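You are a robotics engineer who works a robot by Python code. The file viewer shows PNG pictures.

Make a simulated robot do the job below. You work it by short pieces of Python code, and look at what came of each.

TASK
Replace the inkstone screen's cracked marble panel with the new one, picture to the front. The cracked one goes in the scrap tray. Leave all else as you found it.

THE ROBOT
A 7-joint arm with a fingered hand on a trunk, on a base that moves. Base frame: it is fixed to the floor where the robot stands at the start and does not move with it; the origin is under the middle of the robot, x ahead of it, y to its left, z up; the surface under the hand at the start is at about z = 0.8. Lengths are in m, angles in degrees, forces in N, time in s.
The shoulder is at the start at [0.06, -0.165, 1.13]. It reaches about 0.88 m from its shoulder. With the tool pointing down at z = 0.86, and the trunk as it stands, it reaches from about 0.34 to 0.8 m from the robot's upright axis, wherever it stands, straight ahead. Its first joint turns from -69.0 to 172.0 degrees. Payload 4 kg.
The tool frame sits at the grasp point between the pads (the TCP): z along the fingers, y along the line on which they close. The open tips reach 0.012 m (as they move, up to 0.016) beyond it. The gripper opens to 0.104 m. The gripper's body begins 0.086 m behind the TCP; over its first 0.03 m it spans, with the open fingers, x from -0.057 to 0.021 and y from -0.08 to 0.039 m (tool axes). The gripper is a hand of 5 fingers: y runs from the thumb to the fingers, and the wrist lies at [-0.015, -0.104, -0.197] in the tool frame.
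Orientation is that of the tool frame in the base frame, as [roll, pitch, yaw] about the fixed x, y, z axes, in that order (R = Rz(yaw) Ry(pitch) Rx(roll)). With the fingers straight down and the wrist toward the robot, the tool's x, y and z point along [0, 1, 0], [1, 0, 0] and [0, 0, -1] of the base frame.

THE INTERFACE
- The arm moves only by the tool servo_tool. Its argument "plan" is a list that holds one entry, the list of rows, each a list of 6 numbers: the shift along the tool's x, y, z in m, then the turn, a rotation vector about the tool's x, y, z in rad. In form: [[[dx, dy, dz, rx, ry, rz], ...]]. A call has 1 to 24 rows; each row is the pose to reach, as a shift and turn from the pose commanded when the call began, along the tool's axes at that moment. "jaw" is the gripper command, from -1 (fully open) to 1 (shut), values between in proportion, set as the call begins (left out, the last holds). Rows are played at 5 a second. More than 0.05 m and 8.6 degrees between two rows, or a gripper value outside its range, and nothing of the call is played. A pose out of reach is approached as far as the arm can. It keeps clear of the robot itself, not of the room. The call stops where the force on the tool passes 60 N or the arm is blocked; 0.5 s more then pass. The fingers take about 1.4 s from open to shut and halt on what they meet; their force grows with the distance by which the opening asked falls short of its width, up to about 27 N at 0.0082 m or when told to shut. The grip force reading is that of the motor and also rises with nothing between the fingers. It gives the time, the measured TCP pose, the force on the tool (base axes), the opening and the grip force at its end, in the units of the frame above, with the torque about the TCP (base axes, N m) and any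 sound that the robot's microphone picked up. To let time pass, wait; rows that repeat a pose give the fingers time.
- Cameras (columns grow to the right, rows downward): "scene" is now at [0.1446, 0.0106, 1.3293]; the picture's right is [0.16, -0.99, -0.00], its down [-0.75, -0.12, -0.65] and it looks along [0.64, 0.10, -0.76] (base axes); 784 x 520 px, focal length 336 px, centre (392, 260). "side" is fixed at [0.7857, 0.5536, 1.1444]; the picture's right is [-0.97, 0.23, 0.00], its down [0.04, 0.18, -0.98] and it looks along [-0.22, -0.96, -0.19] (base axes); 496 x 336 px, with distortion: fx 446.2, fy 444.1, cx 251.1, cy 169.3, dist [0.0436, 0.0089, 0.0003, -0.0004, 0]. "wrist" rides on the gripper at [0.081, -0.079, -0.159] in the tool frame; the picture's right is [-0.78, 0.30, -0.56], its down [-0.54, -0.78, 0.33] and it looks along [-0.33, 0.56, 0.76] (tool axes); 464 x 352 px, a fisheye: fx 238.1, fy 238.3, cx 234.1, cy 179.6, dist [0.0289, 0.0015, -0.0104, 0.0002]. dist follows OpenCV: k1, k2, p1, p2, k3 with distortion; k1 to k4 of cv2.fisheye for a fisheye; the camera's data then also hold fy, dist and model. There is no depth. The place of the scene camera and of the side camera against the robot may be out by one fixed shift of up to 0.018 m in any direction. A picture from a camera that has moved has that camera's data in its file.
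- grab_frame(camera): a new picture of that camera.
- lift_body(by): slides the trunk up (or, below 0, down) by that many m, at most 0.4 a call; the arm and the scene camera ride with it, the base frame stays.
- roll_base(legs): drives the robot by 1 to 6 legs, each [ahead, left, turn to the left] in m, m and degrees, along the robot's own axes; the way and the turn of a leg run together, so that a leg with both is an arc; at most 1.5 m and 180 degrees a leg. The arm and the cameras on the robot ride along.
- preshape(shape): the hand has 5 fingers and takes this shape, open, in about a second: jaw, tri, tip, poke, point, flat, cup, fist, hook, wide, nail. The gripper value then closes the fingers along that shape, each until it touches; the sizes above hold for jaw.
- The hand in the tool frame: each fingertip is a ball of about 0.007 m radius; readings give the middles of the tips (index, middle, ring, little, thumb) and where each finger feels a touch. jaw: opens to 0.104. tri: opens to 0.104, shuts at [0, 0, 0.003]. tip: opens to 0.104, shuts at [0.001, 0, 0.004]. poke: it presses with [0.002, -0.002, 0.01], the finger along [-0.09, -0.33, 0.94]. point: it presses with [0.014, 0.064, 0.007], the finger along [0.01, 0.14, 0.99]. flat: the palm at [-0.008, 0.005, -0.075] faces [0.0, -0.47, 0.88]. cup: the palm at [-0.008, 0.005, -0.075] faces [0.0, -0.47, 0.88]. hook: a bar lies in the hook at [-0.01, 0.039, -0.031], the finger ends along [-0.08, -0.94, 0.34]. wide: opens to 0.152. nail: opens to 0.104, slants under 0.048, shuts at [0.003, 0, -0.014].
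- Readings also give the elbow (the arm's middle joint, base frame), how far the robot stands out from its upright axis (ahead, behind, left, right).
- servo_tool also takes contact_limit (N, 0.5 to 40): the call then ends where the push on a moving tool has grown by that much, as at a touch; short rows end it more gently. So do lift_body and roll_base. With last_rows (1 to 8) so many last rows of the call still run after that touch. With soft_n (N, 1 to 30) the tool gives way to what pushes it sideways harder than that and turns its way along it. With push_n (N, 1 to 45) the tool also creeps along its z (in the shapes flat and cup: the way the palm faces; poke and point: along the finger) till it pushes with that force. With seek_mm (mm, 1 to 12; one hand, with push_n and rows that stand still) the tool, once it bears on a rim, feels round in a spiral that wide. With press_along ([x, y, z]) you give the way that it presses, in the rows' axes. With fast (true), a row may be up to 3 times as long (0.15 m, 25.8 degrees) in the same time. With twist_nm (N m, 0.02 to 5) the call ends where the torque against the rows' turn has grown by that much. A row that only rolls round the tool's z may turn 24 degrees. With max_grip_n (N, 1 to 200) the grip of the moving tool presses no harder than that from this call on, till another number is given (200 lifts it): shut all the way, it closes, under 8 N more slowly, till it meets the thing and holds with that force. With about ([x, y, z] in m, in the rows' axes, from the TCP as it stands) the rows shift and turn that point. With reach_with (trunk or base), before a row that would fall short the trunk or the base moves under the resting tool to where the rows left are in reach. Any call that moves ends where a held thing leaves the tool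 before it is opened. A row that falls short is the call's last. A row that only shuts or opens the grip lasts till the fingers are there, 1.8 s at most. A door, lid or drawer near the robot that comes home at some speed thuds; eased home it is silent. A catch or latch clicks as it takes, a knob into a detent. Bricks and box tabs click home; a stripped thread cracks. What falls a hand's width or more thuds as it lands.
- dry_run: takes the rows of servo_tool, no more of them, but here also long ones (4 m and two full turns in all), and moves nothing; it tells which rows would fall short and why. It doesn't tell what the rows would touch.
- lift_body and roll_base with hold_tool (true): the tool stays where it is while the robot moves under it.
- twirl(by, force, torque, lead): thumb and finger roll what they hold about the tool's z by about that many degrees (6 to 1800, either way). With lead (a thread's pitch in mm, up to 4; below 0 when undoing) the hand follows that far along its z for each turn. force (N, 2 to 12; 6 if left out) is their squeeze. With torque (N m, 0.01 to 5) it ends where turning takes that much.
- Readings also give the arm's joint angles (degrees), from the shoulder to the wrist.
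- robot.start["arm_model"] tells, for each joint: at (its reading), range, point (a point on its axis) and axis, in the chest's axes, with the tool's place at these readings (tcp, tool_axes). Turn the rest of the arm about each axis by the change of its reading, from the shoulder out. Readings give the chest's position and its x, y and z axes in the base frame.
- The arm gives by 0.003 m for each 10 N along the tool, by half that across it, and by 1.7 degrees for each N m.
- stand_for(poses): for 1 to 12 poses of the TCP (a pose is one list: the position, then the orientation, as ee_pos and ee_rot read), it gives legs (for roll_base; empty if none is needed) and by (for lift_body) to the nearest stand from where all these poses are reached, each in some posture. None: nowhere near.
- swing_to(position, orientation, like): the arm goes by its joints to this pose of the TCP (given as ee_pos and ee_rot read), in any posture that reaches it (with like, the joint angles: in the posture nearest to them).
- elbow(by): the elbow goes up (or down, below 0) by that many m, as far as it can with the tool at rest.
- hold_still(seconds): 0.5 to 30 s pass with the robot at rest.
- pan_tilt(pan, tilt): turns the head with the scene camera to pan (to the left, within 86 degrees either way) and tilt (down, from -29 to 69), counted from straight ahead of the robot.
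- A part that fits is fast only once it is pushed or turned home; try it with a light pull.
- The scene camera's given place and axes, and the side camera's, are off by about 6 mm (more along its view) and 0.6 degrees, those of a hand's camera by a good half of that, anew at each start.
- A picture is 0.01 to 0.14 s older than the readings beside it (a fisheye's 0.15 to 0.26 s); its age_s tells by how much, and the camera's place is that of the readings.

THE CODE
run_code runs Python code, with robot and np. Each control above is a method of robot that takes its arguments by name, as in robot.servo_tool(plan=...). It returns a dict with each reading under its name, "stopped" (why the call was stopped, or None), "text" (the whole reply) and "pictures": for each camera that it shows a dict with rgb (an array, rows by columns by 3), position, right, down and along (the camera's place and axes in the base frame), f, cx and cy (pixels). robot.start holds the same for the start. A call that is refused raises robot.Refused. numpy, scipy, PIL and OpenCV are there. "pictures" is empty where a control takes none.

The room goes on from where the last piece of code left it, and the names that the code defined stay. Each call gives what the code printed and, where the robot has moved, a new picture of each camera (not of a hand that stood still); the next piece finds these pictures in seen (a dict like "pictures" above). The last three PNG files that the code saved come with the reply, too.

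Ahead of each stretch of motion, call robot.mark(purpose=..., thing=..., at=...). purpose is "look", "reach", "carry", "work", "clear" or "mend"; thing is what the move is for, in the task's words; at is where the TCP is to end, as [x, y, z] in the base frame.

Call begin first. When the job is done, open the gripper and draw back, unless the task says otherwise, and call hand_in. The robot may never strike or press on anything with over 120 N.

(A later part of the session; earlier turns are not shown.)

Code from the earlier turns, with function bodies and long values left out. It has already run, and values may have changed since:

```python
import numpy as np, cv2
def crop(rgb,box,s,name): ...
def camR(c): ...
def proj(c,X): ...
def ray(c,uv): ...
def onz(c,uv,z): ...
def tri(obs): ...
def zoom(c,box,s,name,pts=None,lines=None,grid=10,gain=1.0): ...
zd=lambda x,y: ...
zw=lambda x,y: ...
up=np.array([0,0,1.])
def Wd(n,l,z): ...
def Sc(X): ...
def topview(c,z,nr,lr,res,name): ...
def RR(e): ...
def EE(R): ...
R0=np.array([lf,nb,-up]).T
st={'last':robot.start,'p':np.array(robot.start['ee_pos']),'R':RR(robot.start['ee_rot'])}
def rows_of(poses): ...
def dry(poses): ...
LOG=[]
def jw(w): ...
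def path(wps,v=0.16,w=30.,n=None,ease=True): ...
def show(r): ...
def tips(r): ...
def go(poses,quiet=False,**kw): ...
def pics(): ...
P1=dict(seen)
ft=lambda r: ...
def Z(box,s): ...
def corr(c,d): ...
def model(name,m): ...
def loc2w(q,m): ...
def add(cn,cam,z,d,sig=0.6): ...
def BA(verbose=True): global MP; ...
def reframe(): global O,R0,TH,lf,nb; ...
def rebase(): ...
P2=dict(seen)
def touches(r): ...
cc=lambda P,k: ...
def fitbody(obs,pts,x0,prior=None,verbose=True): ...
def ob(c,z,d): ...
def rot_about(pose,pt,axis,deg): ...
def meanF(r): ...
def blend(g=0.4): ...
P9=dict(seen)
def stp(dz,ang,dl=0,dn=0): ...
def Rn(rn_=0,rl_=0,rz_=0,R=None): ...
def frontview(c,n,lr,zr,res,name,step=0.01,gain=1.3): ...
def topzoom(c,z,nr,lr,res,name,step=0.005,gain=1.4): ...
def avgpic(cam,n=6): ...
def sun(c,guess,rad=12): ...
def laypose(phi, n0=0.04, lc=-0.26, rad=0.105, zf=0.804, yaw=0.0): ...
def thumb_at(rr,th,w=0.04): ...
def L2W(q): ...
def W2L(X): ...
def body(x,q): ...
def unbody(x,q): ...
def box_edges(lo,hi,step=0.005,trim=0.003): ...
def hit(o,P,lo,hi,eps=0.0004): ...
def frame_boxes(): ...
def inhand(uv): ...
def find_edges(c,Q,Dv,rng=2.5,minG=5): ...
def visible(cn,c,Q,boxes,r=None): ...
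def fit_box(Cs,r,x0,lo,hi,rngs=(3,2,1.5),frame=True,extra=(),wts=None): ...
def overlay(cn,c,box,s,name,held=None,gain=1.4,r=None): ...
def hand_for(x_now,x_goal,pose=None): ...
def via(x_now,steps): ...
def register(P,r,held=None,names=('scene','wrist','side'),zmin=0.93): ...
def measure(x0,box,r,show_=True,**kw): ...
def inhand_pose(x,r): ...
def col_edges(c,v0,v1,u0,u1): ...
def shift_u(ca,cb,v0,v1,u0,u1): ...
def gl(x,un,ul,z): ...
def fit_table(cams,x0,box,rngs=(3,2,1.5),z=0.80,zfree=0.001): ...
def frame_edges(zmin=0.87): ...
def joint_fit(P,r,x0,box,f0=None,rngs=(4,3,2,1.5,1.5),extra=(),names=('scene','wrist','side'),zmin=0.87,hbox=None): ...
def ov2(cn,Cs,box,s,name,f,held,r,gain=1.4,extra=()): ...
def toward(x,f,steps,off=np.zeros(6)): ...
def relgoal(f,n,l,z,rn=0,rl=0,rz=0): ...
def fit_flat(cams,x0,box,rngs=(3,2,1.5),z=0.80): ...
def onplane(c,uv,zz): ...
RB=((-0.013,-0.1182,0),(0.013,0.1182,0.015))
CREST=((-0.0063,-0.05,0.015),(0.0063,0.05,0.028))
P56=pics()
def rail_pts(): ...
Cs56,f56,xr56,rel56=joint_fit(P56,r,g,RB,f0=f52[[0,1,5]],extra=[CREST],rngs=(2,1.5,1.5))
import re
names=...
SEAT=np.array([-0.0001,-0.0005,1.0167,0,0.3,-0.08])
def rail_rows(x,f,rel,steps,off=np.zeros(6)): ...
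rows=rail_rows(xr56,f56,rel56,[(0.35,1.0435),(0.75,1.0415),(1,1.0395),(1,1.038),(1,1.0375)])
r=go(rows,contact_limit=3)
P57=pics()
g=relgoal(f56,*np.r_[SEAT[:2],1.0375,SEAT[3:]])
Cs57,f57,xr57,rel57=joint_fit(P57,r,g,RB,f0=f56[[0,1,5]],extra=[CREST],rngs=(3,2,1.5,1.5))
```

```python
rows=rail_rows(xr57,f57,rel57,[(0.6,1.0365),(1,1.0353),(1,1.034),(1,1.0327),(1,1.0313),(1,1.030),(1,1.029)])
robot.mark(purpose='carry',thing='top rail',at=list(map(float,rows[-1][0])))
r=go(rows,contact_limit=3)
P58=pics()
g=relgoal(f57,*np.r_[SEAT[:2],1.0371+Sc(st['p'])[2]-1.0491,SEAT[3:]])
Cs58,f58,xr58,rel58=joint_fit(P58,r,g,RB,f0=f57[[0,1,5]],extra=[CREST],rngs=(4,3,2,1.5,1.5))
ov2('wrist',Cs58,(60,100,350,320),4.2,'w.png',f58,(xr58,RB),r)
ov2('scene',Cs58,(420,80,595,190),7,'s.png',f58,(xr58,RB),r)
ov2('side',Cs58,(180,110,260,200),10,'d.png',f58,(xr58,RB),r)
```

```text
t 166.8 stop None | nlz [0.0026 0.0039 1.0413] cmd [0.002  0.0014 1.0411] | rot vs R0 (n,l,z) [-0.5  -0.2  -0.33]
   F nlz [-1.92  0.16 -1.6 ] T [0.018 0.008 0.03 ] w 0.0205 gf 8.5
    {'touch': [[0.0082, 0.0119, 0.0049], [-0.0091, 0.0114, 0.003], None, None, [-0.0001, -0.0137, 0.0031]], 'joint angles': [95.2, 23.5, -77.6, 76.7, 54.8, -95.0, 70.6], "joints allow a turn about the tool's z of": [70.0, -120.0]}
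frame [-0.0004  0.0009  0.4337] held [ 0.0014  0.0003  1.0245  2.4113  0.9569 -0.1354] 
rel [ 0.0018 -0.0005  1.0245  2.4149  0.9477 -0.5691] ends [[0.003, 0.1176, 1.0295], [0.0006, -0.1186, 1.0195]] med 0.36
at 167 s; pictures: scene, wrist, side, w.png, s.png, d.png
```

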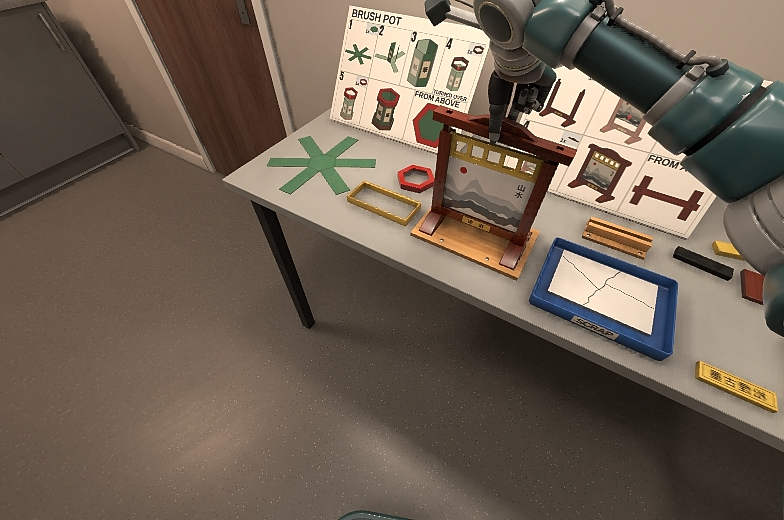

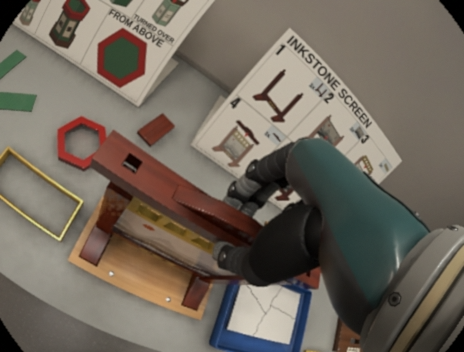

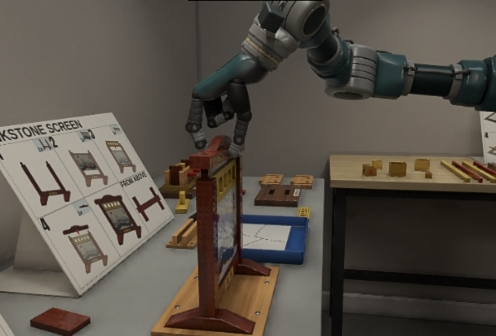

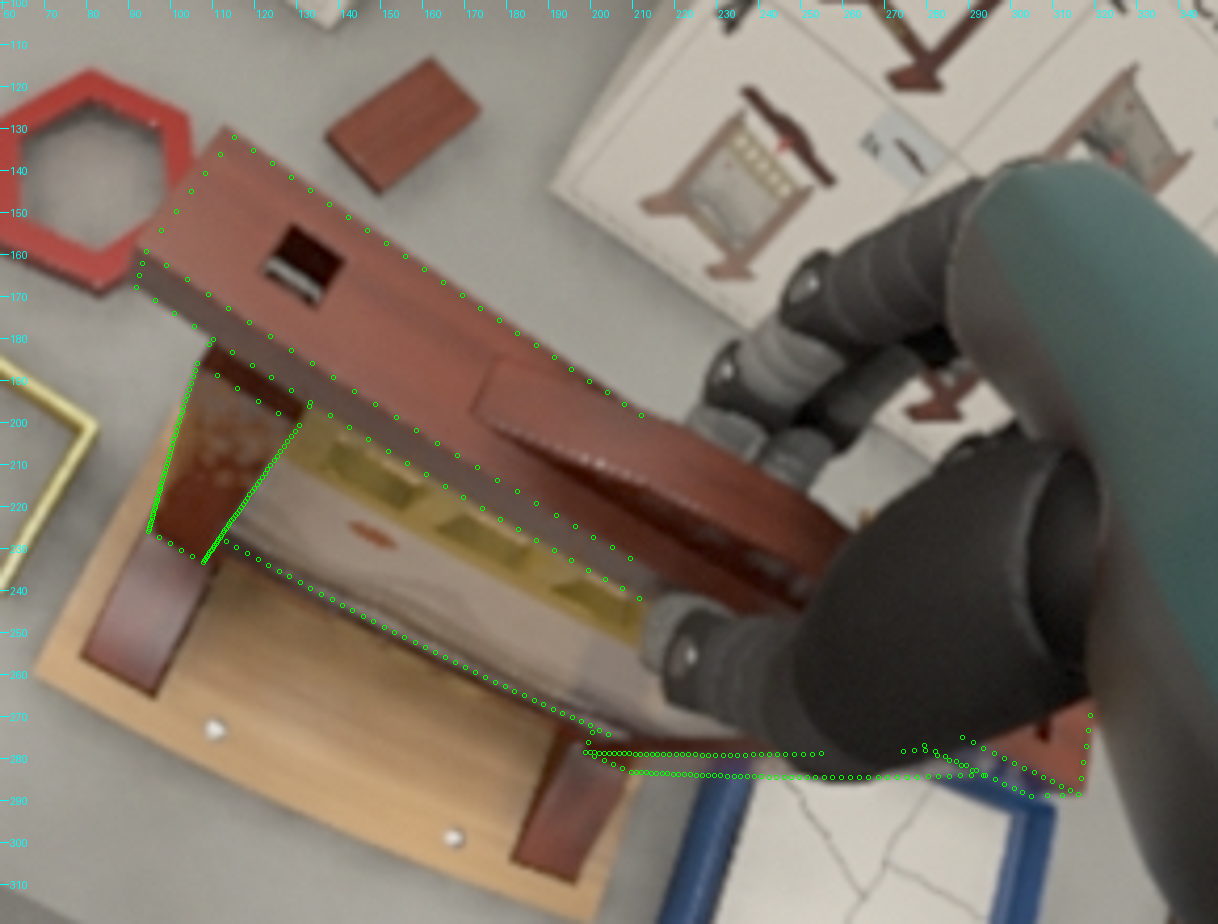

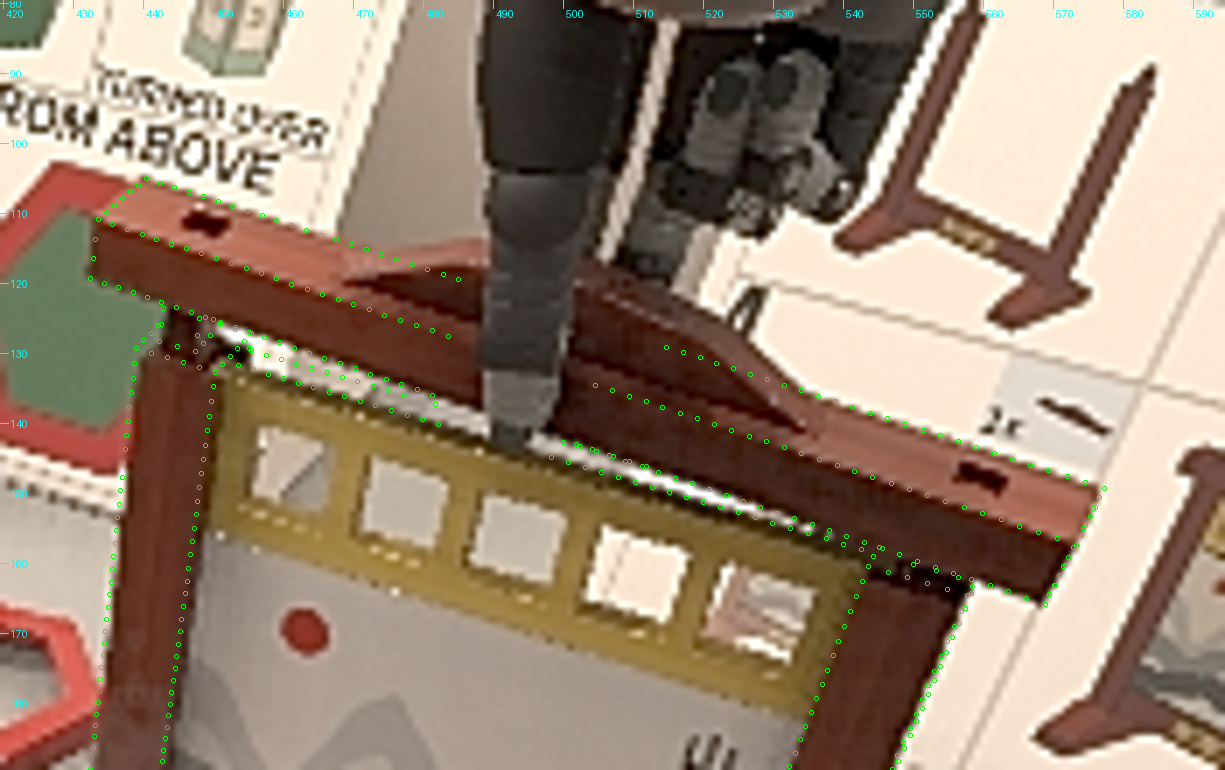

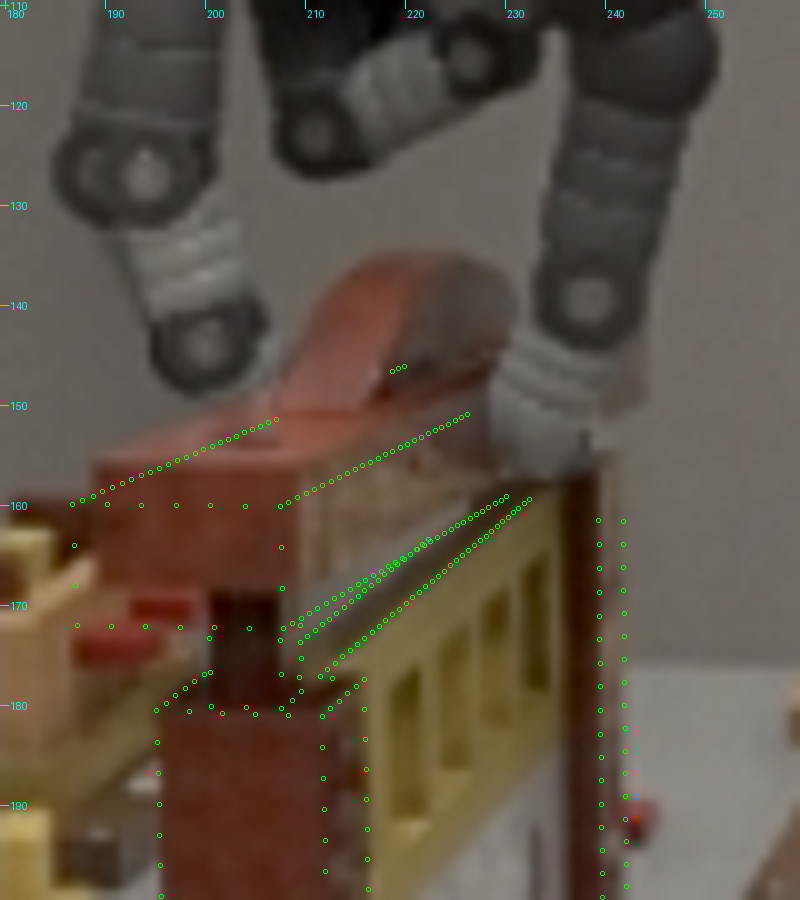

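```python
obs=ob(Cs58['wrist'],Z((60,100,350,320),4.2),{'BL':(224,124),'FL':(135,247)})+ob(Cs58['side'],Z((180,110,260,200),10),{'BL':(93,464),'FL':(301,466),'FLb':(301,590)})+ob(Cs58['scene'],Z((420,80,595,190),7),{'FL':(93,222),'FLb':(88,280),'BR':(1101,487),'FR':(1072,541),'FRb':(1043,603)})
g,_=fitbody(obs,rail_pts(),xr58)
Cs58,f58,xr58,rel58=joint_fit(P58,r,g,RB,f0=f57[[0,1,5]],extra=[CREST],rngs=(2,1.5,1.5))
print('mortises',body(rel58,[(0,0.0945,0),(0,-0.0945,0)]).round(4))
ov2('wrist',Cs58,(60,100,350,320),4.2,'w.png',f58,(xr58,RB),r)
ov2('side',Cs58,(180,110,260,200),10,'d.png',f58,(xr58,RB),r)
zoom(Cs58['wrist'],(105,140,155,205),16,'m.png',gain=2)
```

```text
pose [ 0.0016  0.0018  1.0267  3.8209 -0.394   1.0121] sd [0.002  0.0003 0.0011 0.5484 1.1672 0.9332]
[[0.3, 0.9], [0.1, 0.5], [-0.4, -0.1], [-0.2, 0.3], [-0.2, 0.2], [-0.0, -2.5], [-0.5, -2.5], [-0.3, -0.5], [0.0, 0.3], [-0.4, -0.3]]
frame [-0.0004  0.0008  0.4249] held [0.0003 0.0003 1.0285 2.8583 0.5356 0.2218] 
rel [ 0.0007 -0.0005  1.0285  2.8602  0.525  -0.203 ] ends [[0.0012, 0.1176, 1.0344], [0.0003, -0.1185, 1.0226]] med 0.33
mortises [[ 0.0011  0.0939  1.0332]
 [ 0.0004 -0.0949  1.0237]]
at 167 s; pictures: w.png, d.png, m.png
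```

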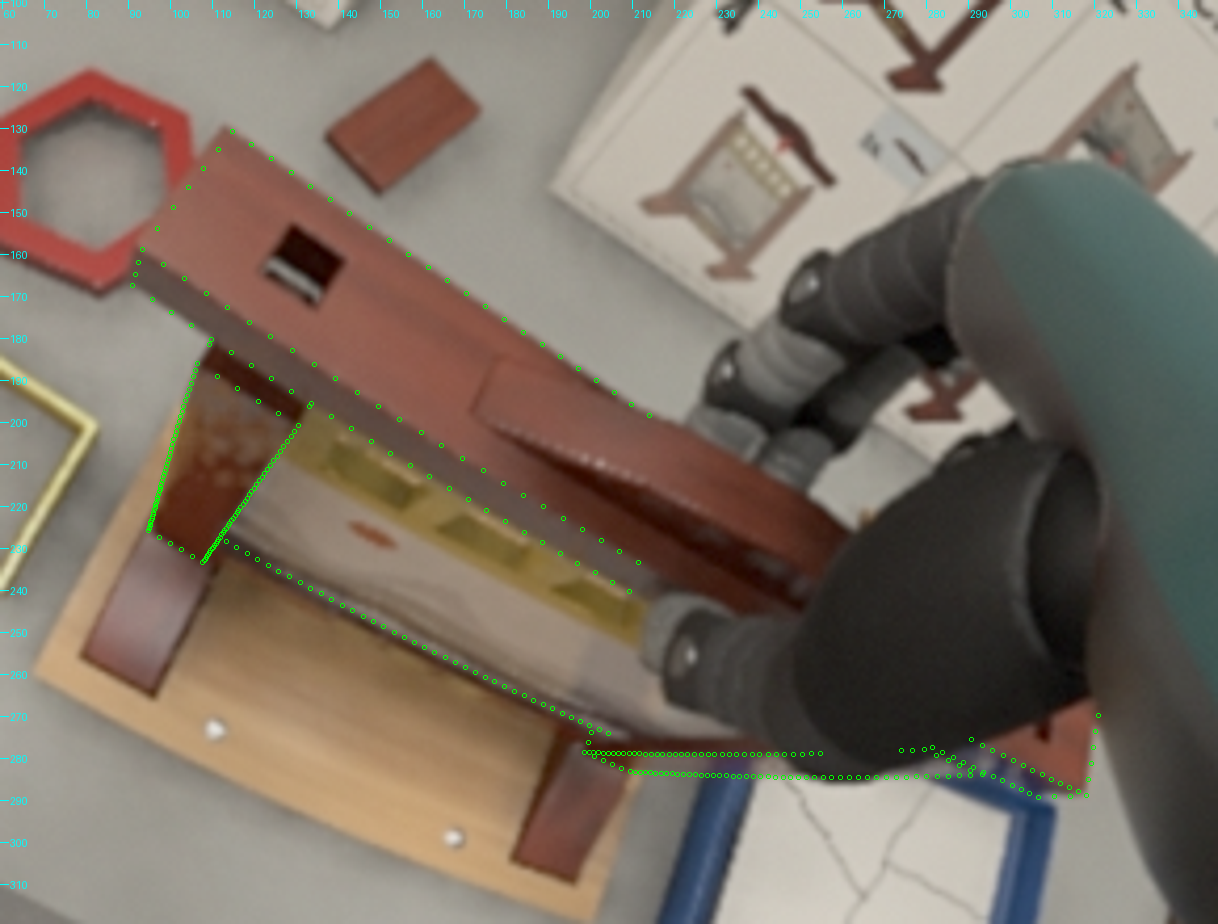

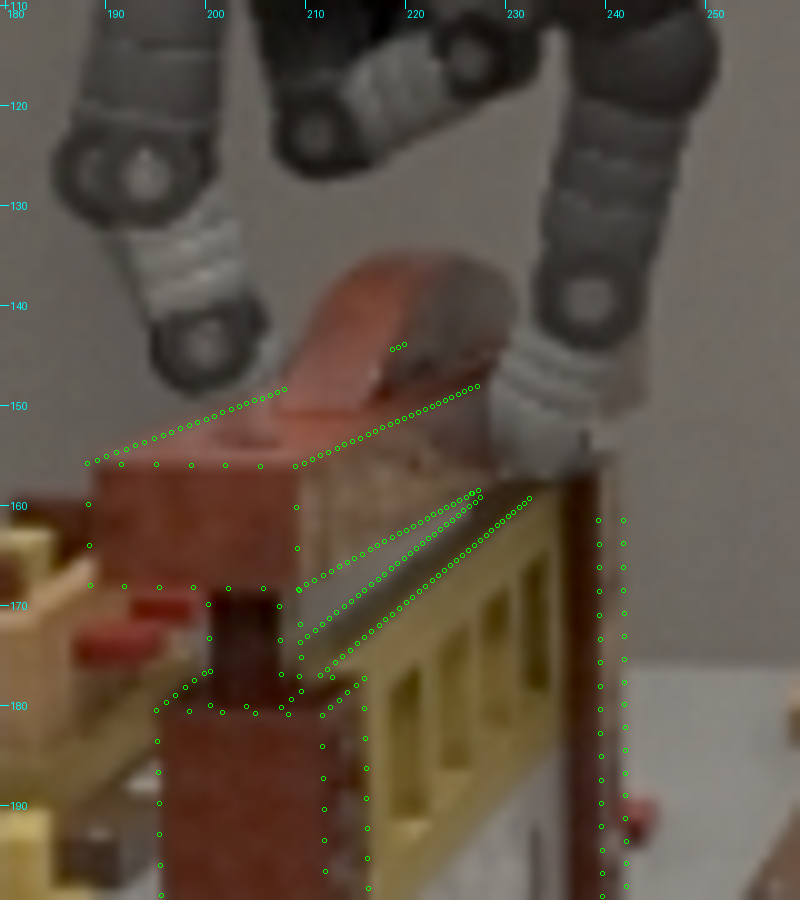

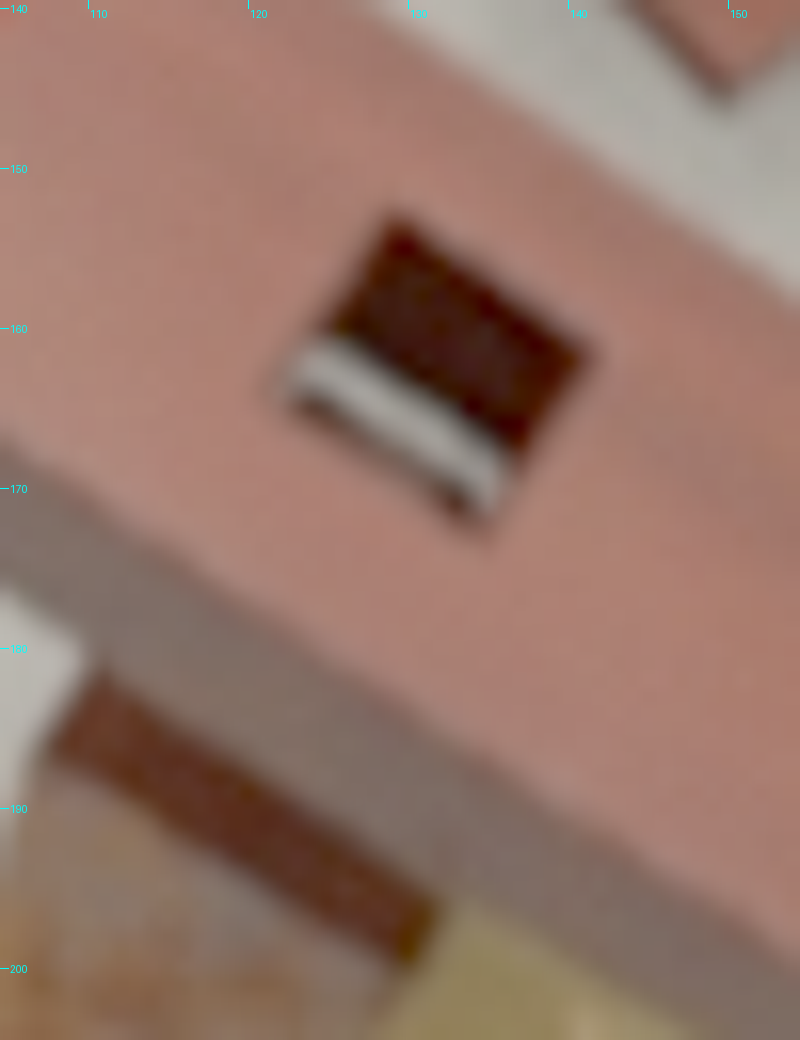

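```python
steps=[(0.0001,-0.0005,1.0287,2.8,0.4,-0.05),(-0.0003,-0.0005,1.0287,2.7,0.3,0.05),(-0.0004,-0.0005,1.0280,2.2,0.3,0.05),(-0.0004,-0.0005,1.0271,1.6,0.3,0.05),(-0.0004,-0.0005,1.0262,1.0,0.3,0.05),(-0.0004,-0.0005,1.0253,0.4,0.3,0.0),(-0.0004,-0.0005,1.0245,0,0.3,0.0)]
rows=[hand_for(xr58,relgoal(f58,*s)) for s in steps]
print(np.array([Sc(p) for p,_ in rows]).round(4))
robot.mark(purpose='mend',thing='top rail',at=list(map(float,rows[-1][0])))
r=go(rows,contact_limit=4)
P59=pics()
def best_fit(P,r,f,cands):
    res=[]
    for s in cands:
        res.append(joint_fit(P,r,relgoal(f,*s),RB,f0=f[[0,1,5]],extra=[CREST],rngs=(3,2,1.5,1.5)))
    return res
(Cs59,f59,xr59,rel59),=best_fit(P59,r,f58,[(0,-0.0005,1.0245,0,0.3,0)])
print('mortises',body(rel59,[(0,0.0945,0),(0,-0.0945,0)]).round(4))
ov2('wrist',Cs59,(60,100,350,320),4.2,'w.png',f59,(xr59,RB),r)
ov2('scene',Cs59,(420,80,595,190),7,'s.png',f59,(xr59,RB),r)
ov2('side',Cs59,(180,110,260,200),10,'d.png',f59,(xr59,RB),r)
```

```text
[[0.0013 0.0014 1.0413]
 [0.0009 0.0015 1.0413]
 [0.0008 0.0016 1.0406]
 [0.0008 0.0017 1.0397]
 [0.0008 0.0018 1.0388]
 [0.0008 0.002  1.0378]
 [0.0008 0.002  1.037 ]]
t 168.6 stop None | nlz [0.0016 0.0034 1.0368] cmd [0.0008 0.002  1.037 ] | rot vs R0 (n,l,z) [-3.5  -0.59 -0.21]
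   F nlz [-0.81 -0.13 -1.2 ] T [-0.005 -0.013  0.02 ] w 0.0205 gf 7.6
    {'touch': [[0.0084, 0.012, 0.0031], [-0.0091, 0.0115, 0.0026], None, None, [-0.0003, -0.0138, 0.0032]], 'joint angles': [95.6, 22.1, -78.8, 75.6, 54.0, -96.5, 69.5], "joints allow a turn about the tool's z of": [70.0, -110.0]}
frame [-0.0005  0.0011  0.4574] held [-0.0002  0.0003  1.0252 -1.3359 -0.2216  0.023 ] 
rel [ 0.0003 -0.0008  1.0252 -1.3368 -0.2162 -0.4343] ends [[0.0012, 0.1173, 1.0224], [-0.0006, -0.119, 1.0279]] med 0.35
mortises [[ 0.001   0.0936  1.023 ]
 [-0.0004 -0.0953  1.0274]]
at 169 s; pictures: scene, wrist, side, w.png, s.png, d.png
```

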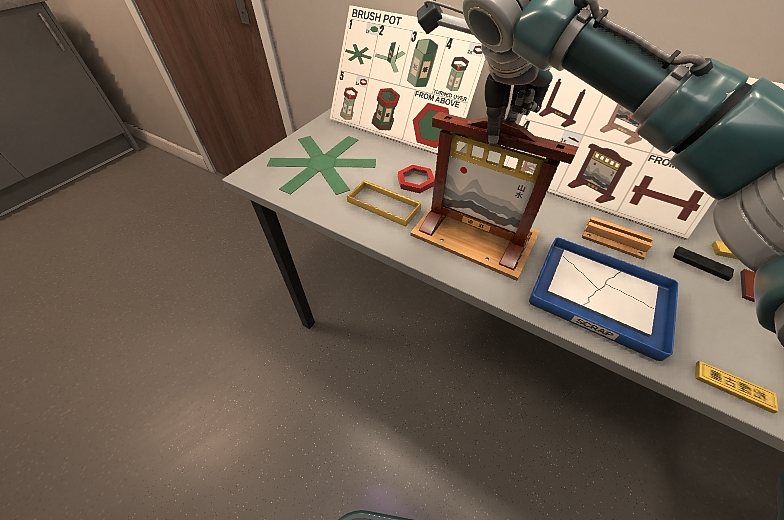

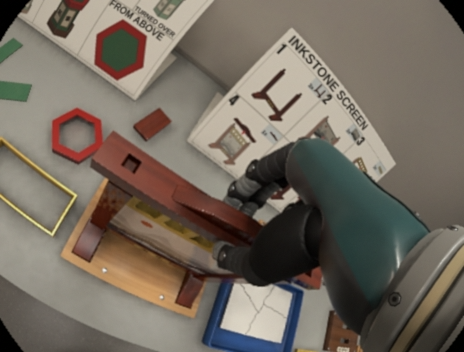

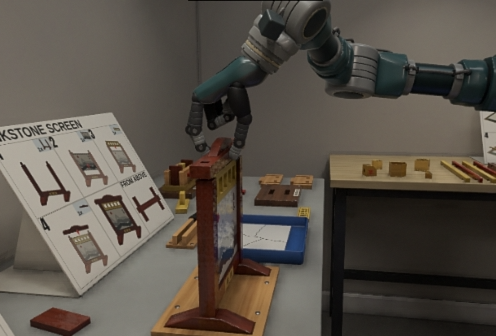

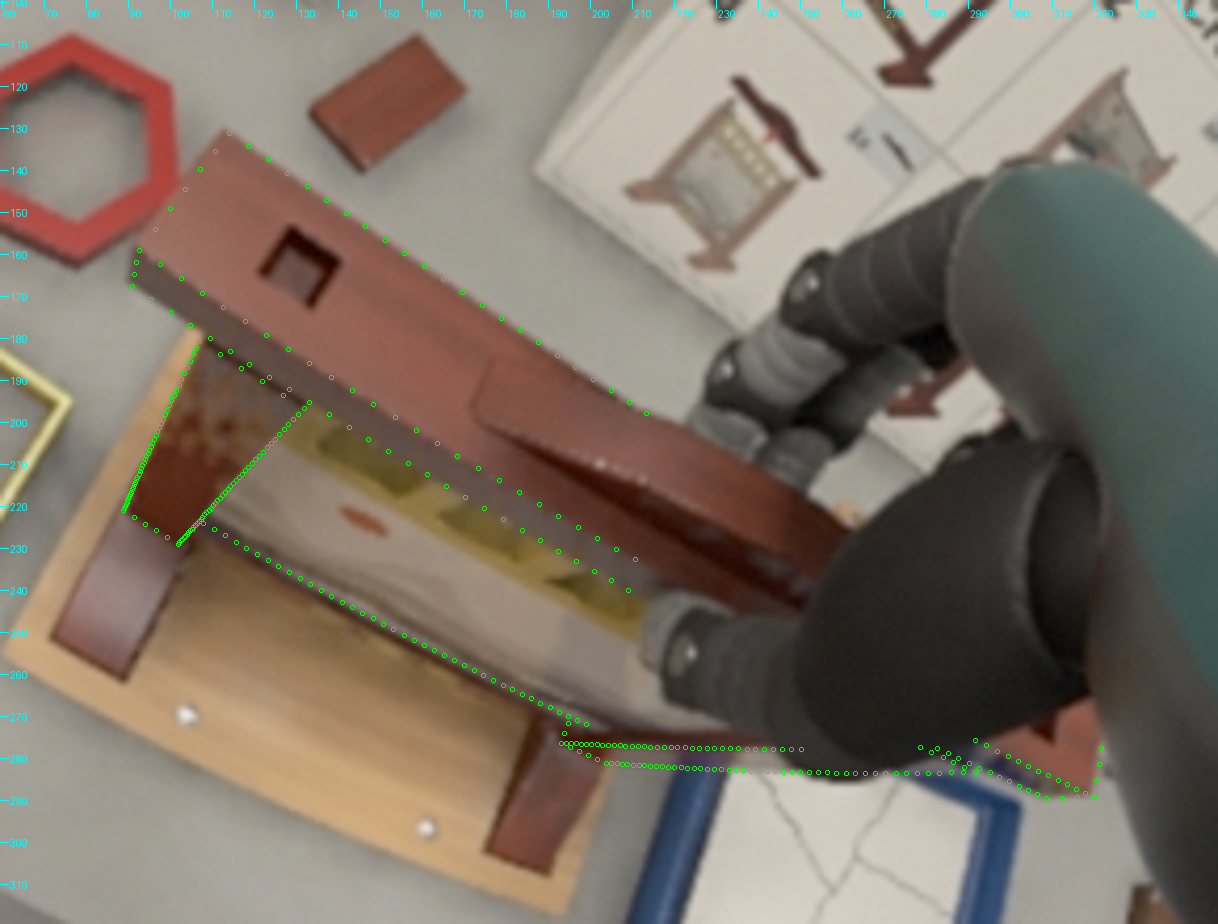

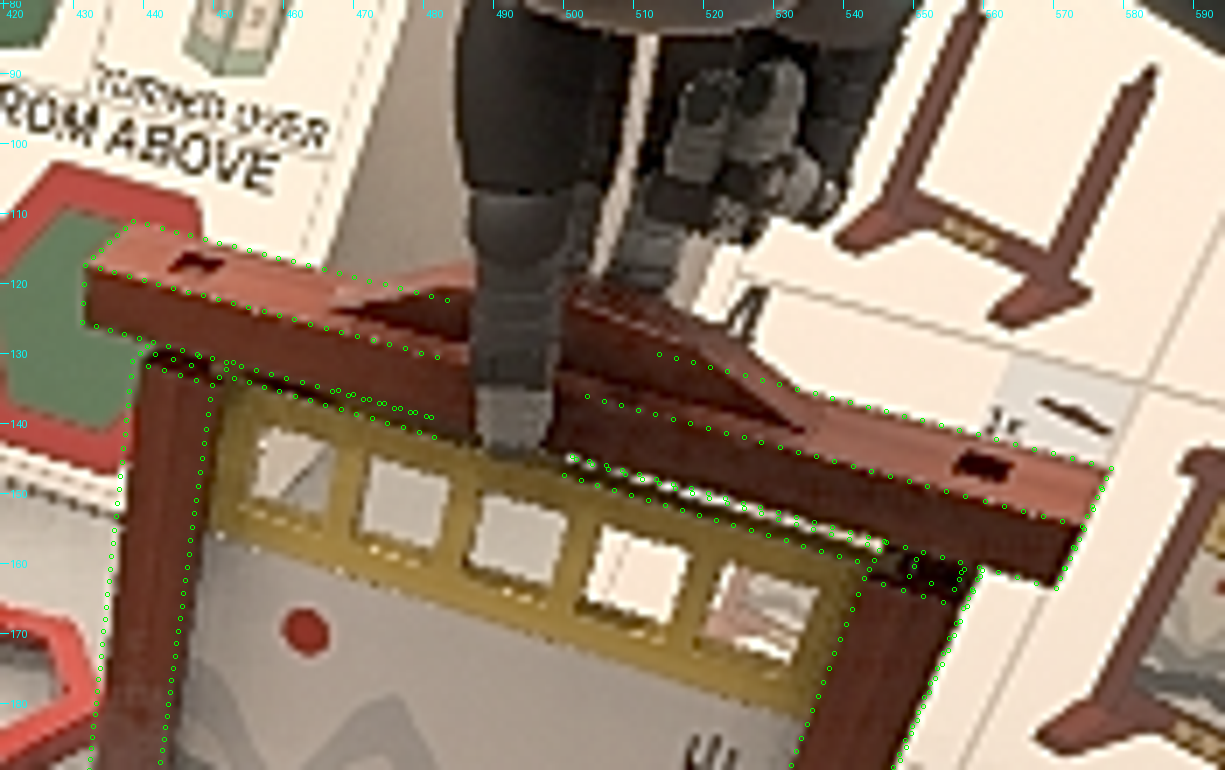

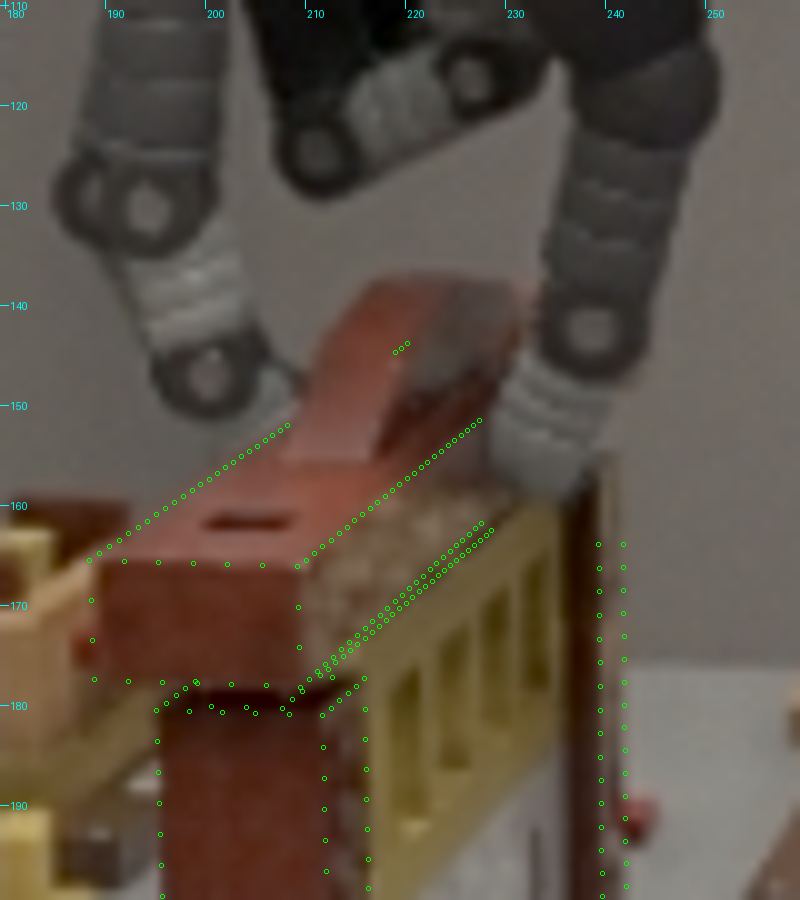

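```python
rows=rail_rows(xr59,f59,rel59,[(0.35,1.0242),(0.7,1.0228),(1,1.0212),(1,1.0197),(1,1.0182),(1,1.017),(1,1.016),(1,1.015),(1,1.014),(1,1.013)],off=np.array([-0.0002,0,0,0,0,0]))
robot.mark(purpose='work',thing='top rail',at=list(map(float,rows[-2][0])))
r=go(rows,contact_limit=7)
print(r['text'][-400:])
P60=pics()
(Cs60,f60,xr60,rel60),=best_fit(P60,r,f59,[(0,-0.0005,1.0168,0,0.3,0)])
print('mortises',body(rel60,[(0,0.0945,0),(0,-0.0945,0)]).round(4))
zoom(Cs60['wrist'],(60,100,350,320),4.2,'w.png',gain=1.4)
zoom(Cs60['scene'],(420,90,595,200),7,'s.png',gain=1.4)
ov2('side',Cs60,(180,120,260,210),10,'d.png',f60,(xr60,RB),r)
```

```text
t 170.8 stop None | nlz [0.0007 0.0027 1.0282] cmd [0.0003 0.0021 1.0249] | rot vs R0 (n,l,z) [-2.2   0.19  0.27]
   F nlz [-0.04  0.85  3.9 ] T [ 0.047 -0.034 -0.04 ] w 0.0207 gf 8.0
    {'touch': [[0.0082, 0.012, 0.0035], [-0.0091, 0.0129, 0.0034], None, None, [-0.0001, -0.0135, 0.0023]], 'joint angles': [94.3, 22.9, -78.2, 76.4, 54.1, -95.2, 69.9], "joints allow a turn about the tool's z of": [70.0, -120.0]}
 76.4, 54.1, -95.2, 69.9]
elbow: [0.3782, -0.2785, 1.1502]
joints allow a turn about the tool's z of: [70.0, -120.0]
trunk travel left (down, up): [-0.614, 0.296]
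robot x, y, heading: [0.0013, 0.0005, -0.0]
stands out: [0.733, 0.24, 0.24, 0.356]
chest position: [0.0026, -0.0025, 1.1209]
chest axes: [[1.0, 0.0002, -0.0029], [-0.0002, 1.0, 0.0017], [0.0029, -0.0017, 1.0]]
head pan, tilt: [9.0, 49.6]
frame [-0.0004  0.0013  0.4948] held [-0.0006  0.001   1.0165  0.018   0.119   0.4481] 
rel [-0.0001 -0.0003  1.0165  0.0185  0.1189 -0.0466] ends [[-0.0, 0.1179, 1.0166], [-0.0002, -0.1185, 1.0165]] med 0.29
mortises [[-0.      0.0942  1.0166]
 [-0.0002 -0.0948  1.0165]]
at 171 s; pictures: scene, wrist, side, w.png, s.png, d.png
```

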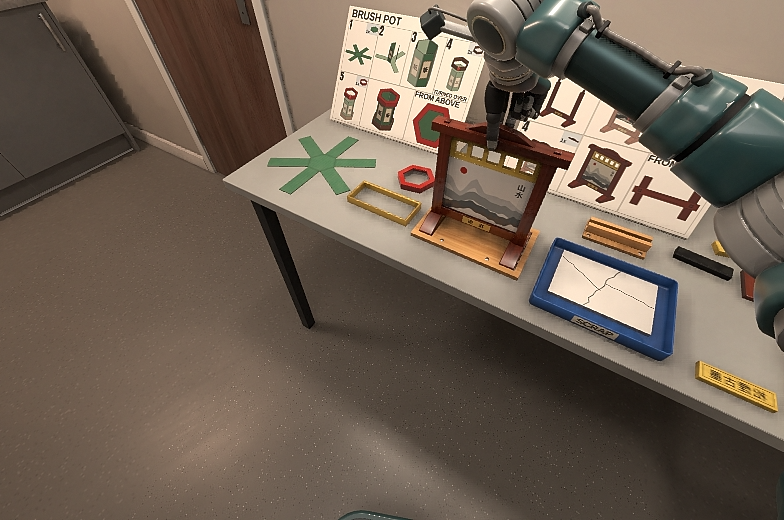

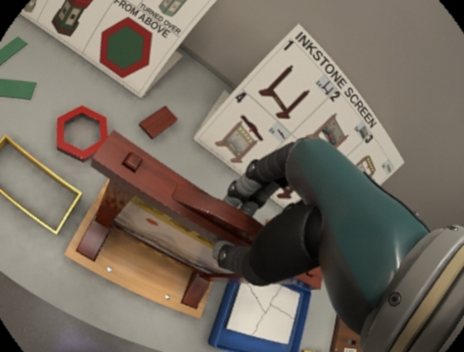

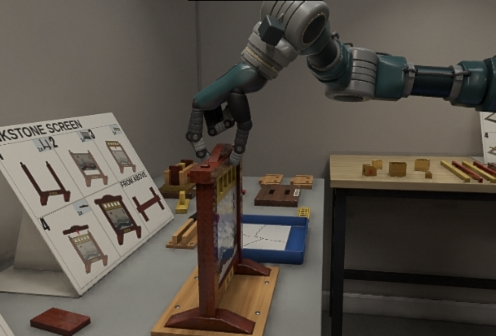

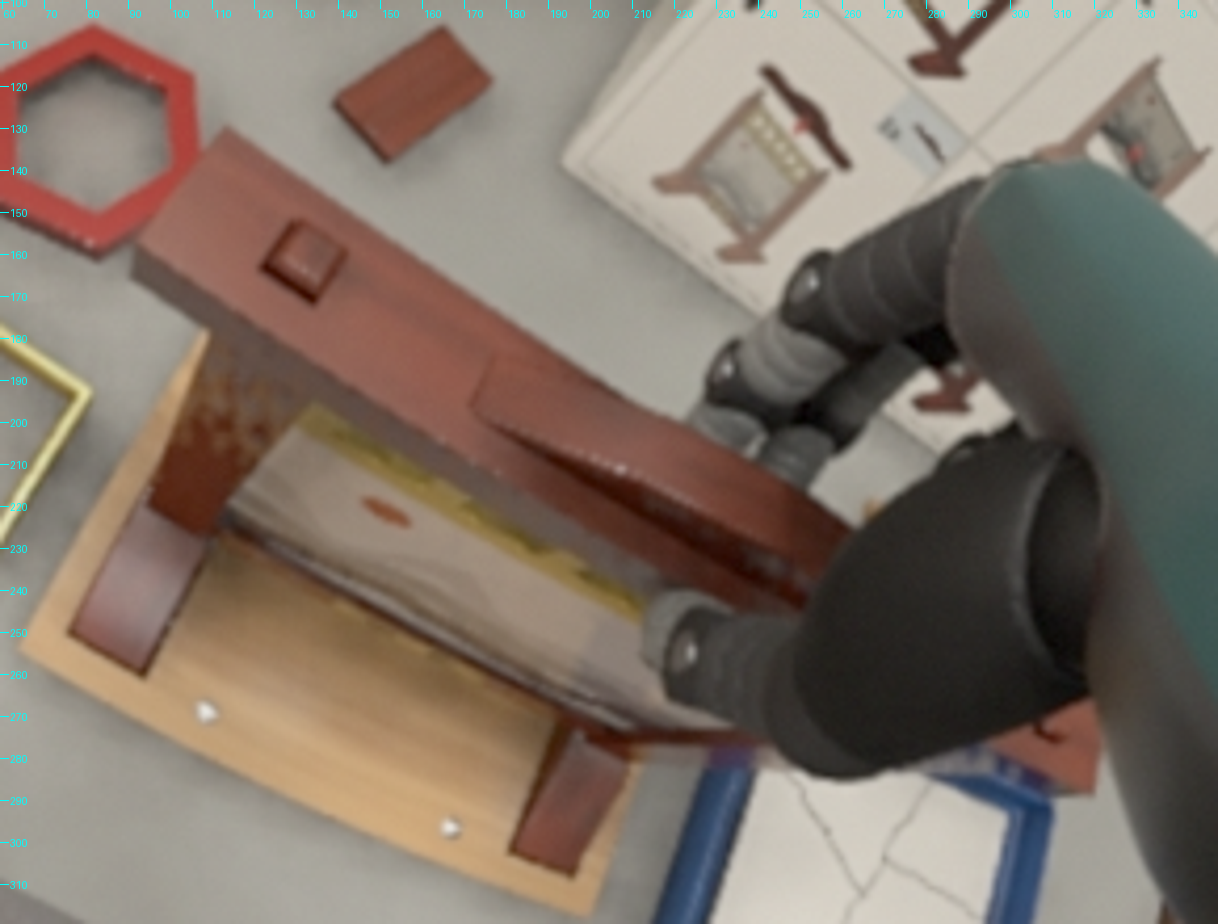

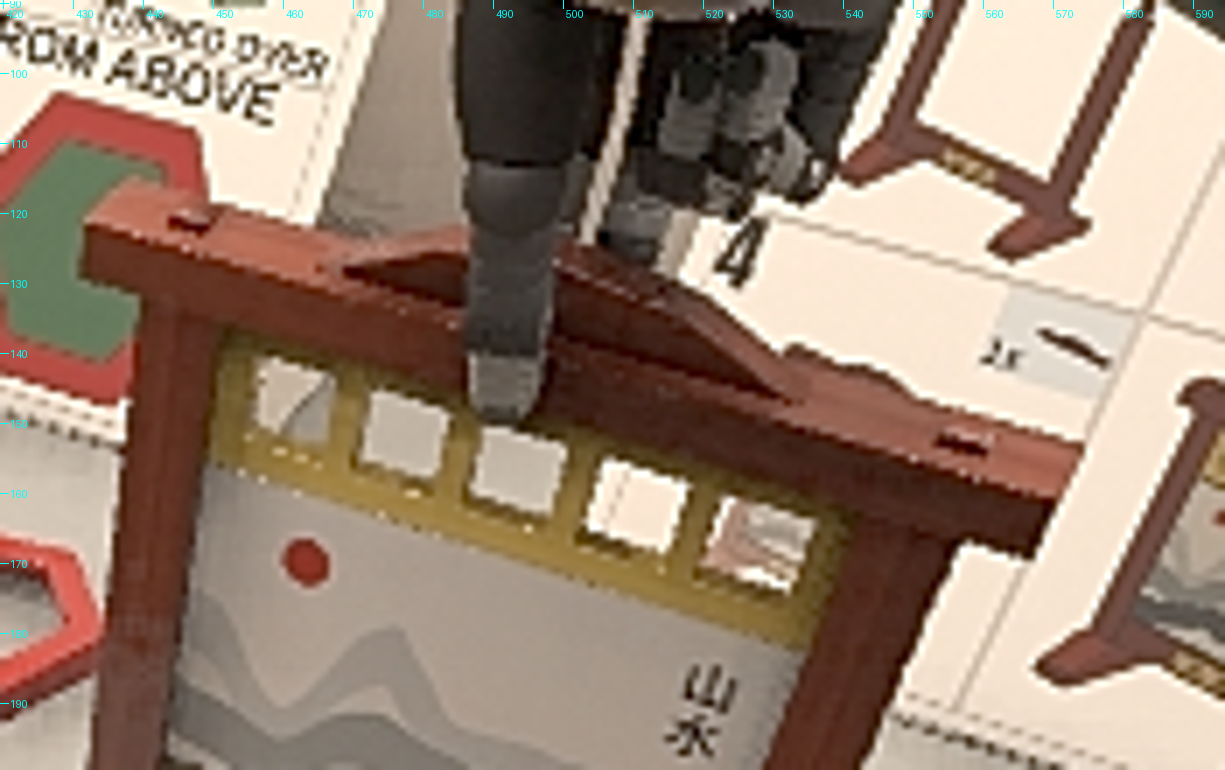

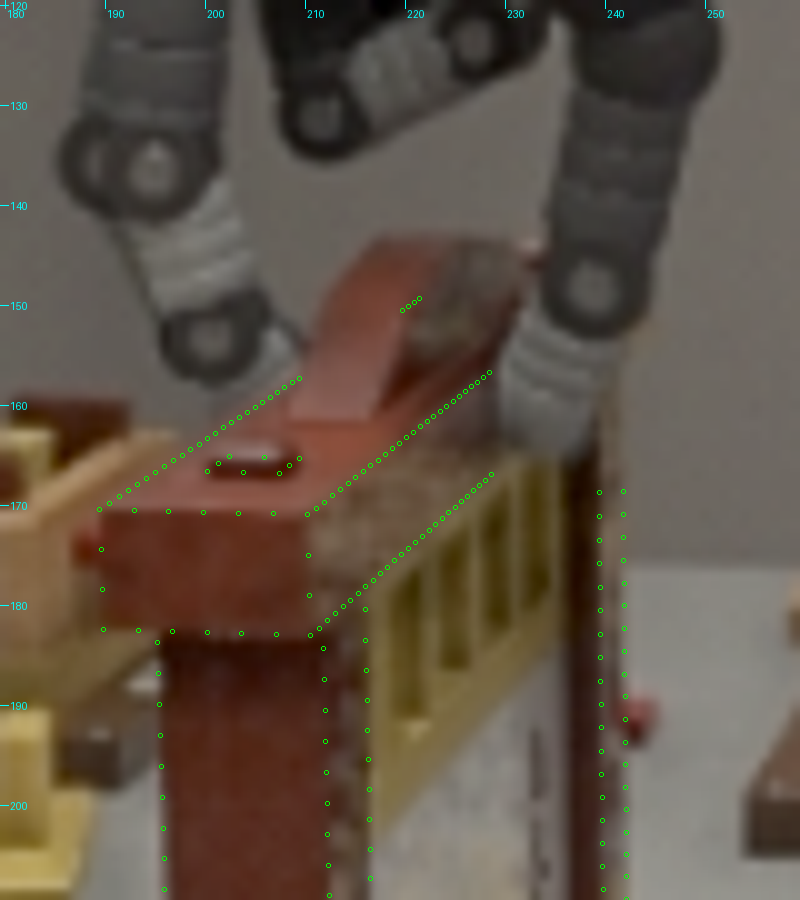

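```python
robot.mark(purpose='clear',thing='top rail',at=list(map(float,Wd(-0.20,-0.10,1.10))))
r=go([(st['p']+up*0.002,st['R'].copy())],jaw=jw(0.05))
print(tips(r))
wps=[(Wd(0.0003,0.002,1.055),st['R']),(Wd(-0.012,0.0,1.085),Rn(-1,0,0)),(Wd(-0.10,-0.04,1.10),R0),(Wd(-0.20,-0.10,1.10),R0)]
rows=path(wps,v=0.16)
print(len(rows)); dry(rows)
r=go(rows,jaw=-1)
P61=pics()
zoom(cc(P61,'scene'),(400,100,600,290),6,'s.png',gain=1.2)
zoom(cc(P61,'side'),(150,120,330,336),5,'d.png',gain=1.5)
```

```text
t 171.4 stop None | nlz [0.0007 0.0036 1.0242] cmd [0.0003 0.0021 1.0269] | rot vs R0 (n,l,z) [-2.3   0.29  0.26]
   F nlz [-0.12 -0.49  0.  ] T [ 0.003 -0.032  0.   ] w 0.0233 gf 0.0
    {'joint angles': [94.2, 23.1, -78.2, 76.7, 54.2, -95.3, 70.0], "joints allow a turn about the tool's z of": [70.0, -120.0]}
[[ 0.0191  0.0112  1.0194]
 [ 0.0204 -0.0056  1.0211]
 [-0.0041 -0.0189  1.0902]
 [-0.0042 -0.0311  1.0954]
 [-0.0202  0.0034  1.022 ]]
12
every row is in reach
fingertips at the last pose, as now bent (base frame): [[0.476, -0.091, 1.096], [0.471, -0.107, 1.097], [0.441, -0.112, 1.165], [0.436, -0.122, 1.17], [0.437, -0.083, 1.097]]
t 174.6 stop None | nlz [-0.1996 -0.0986  1.0997] cmd [-0.2 -0.1  1.1] | rot vs R0 (n,l,z) [-0.3  -0.2   0.17]
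   F nlz [-0.03 -0.45  0.2 ] T [-0.046 -0.02   0.03 ] w 0.1034 gf 0.0
    {'joint angles': [121.6, 41.1, -90.3, 121.9, 84.3, -103.0, 99.0], "joints allow a turn about the tool's z of": [110.0, -240.0]}
at 175 s; pictures: scene, wrist, side, s.png, d.png
```

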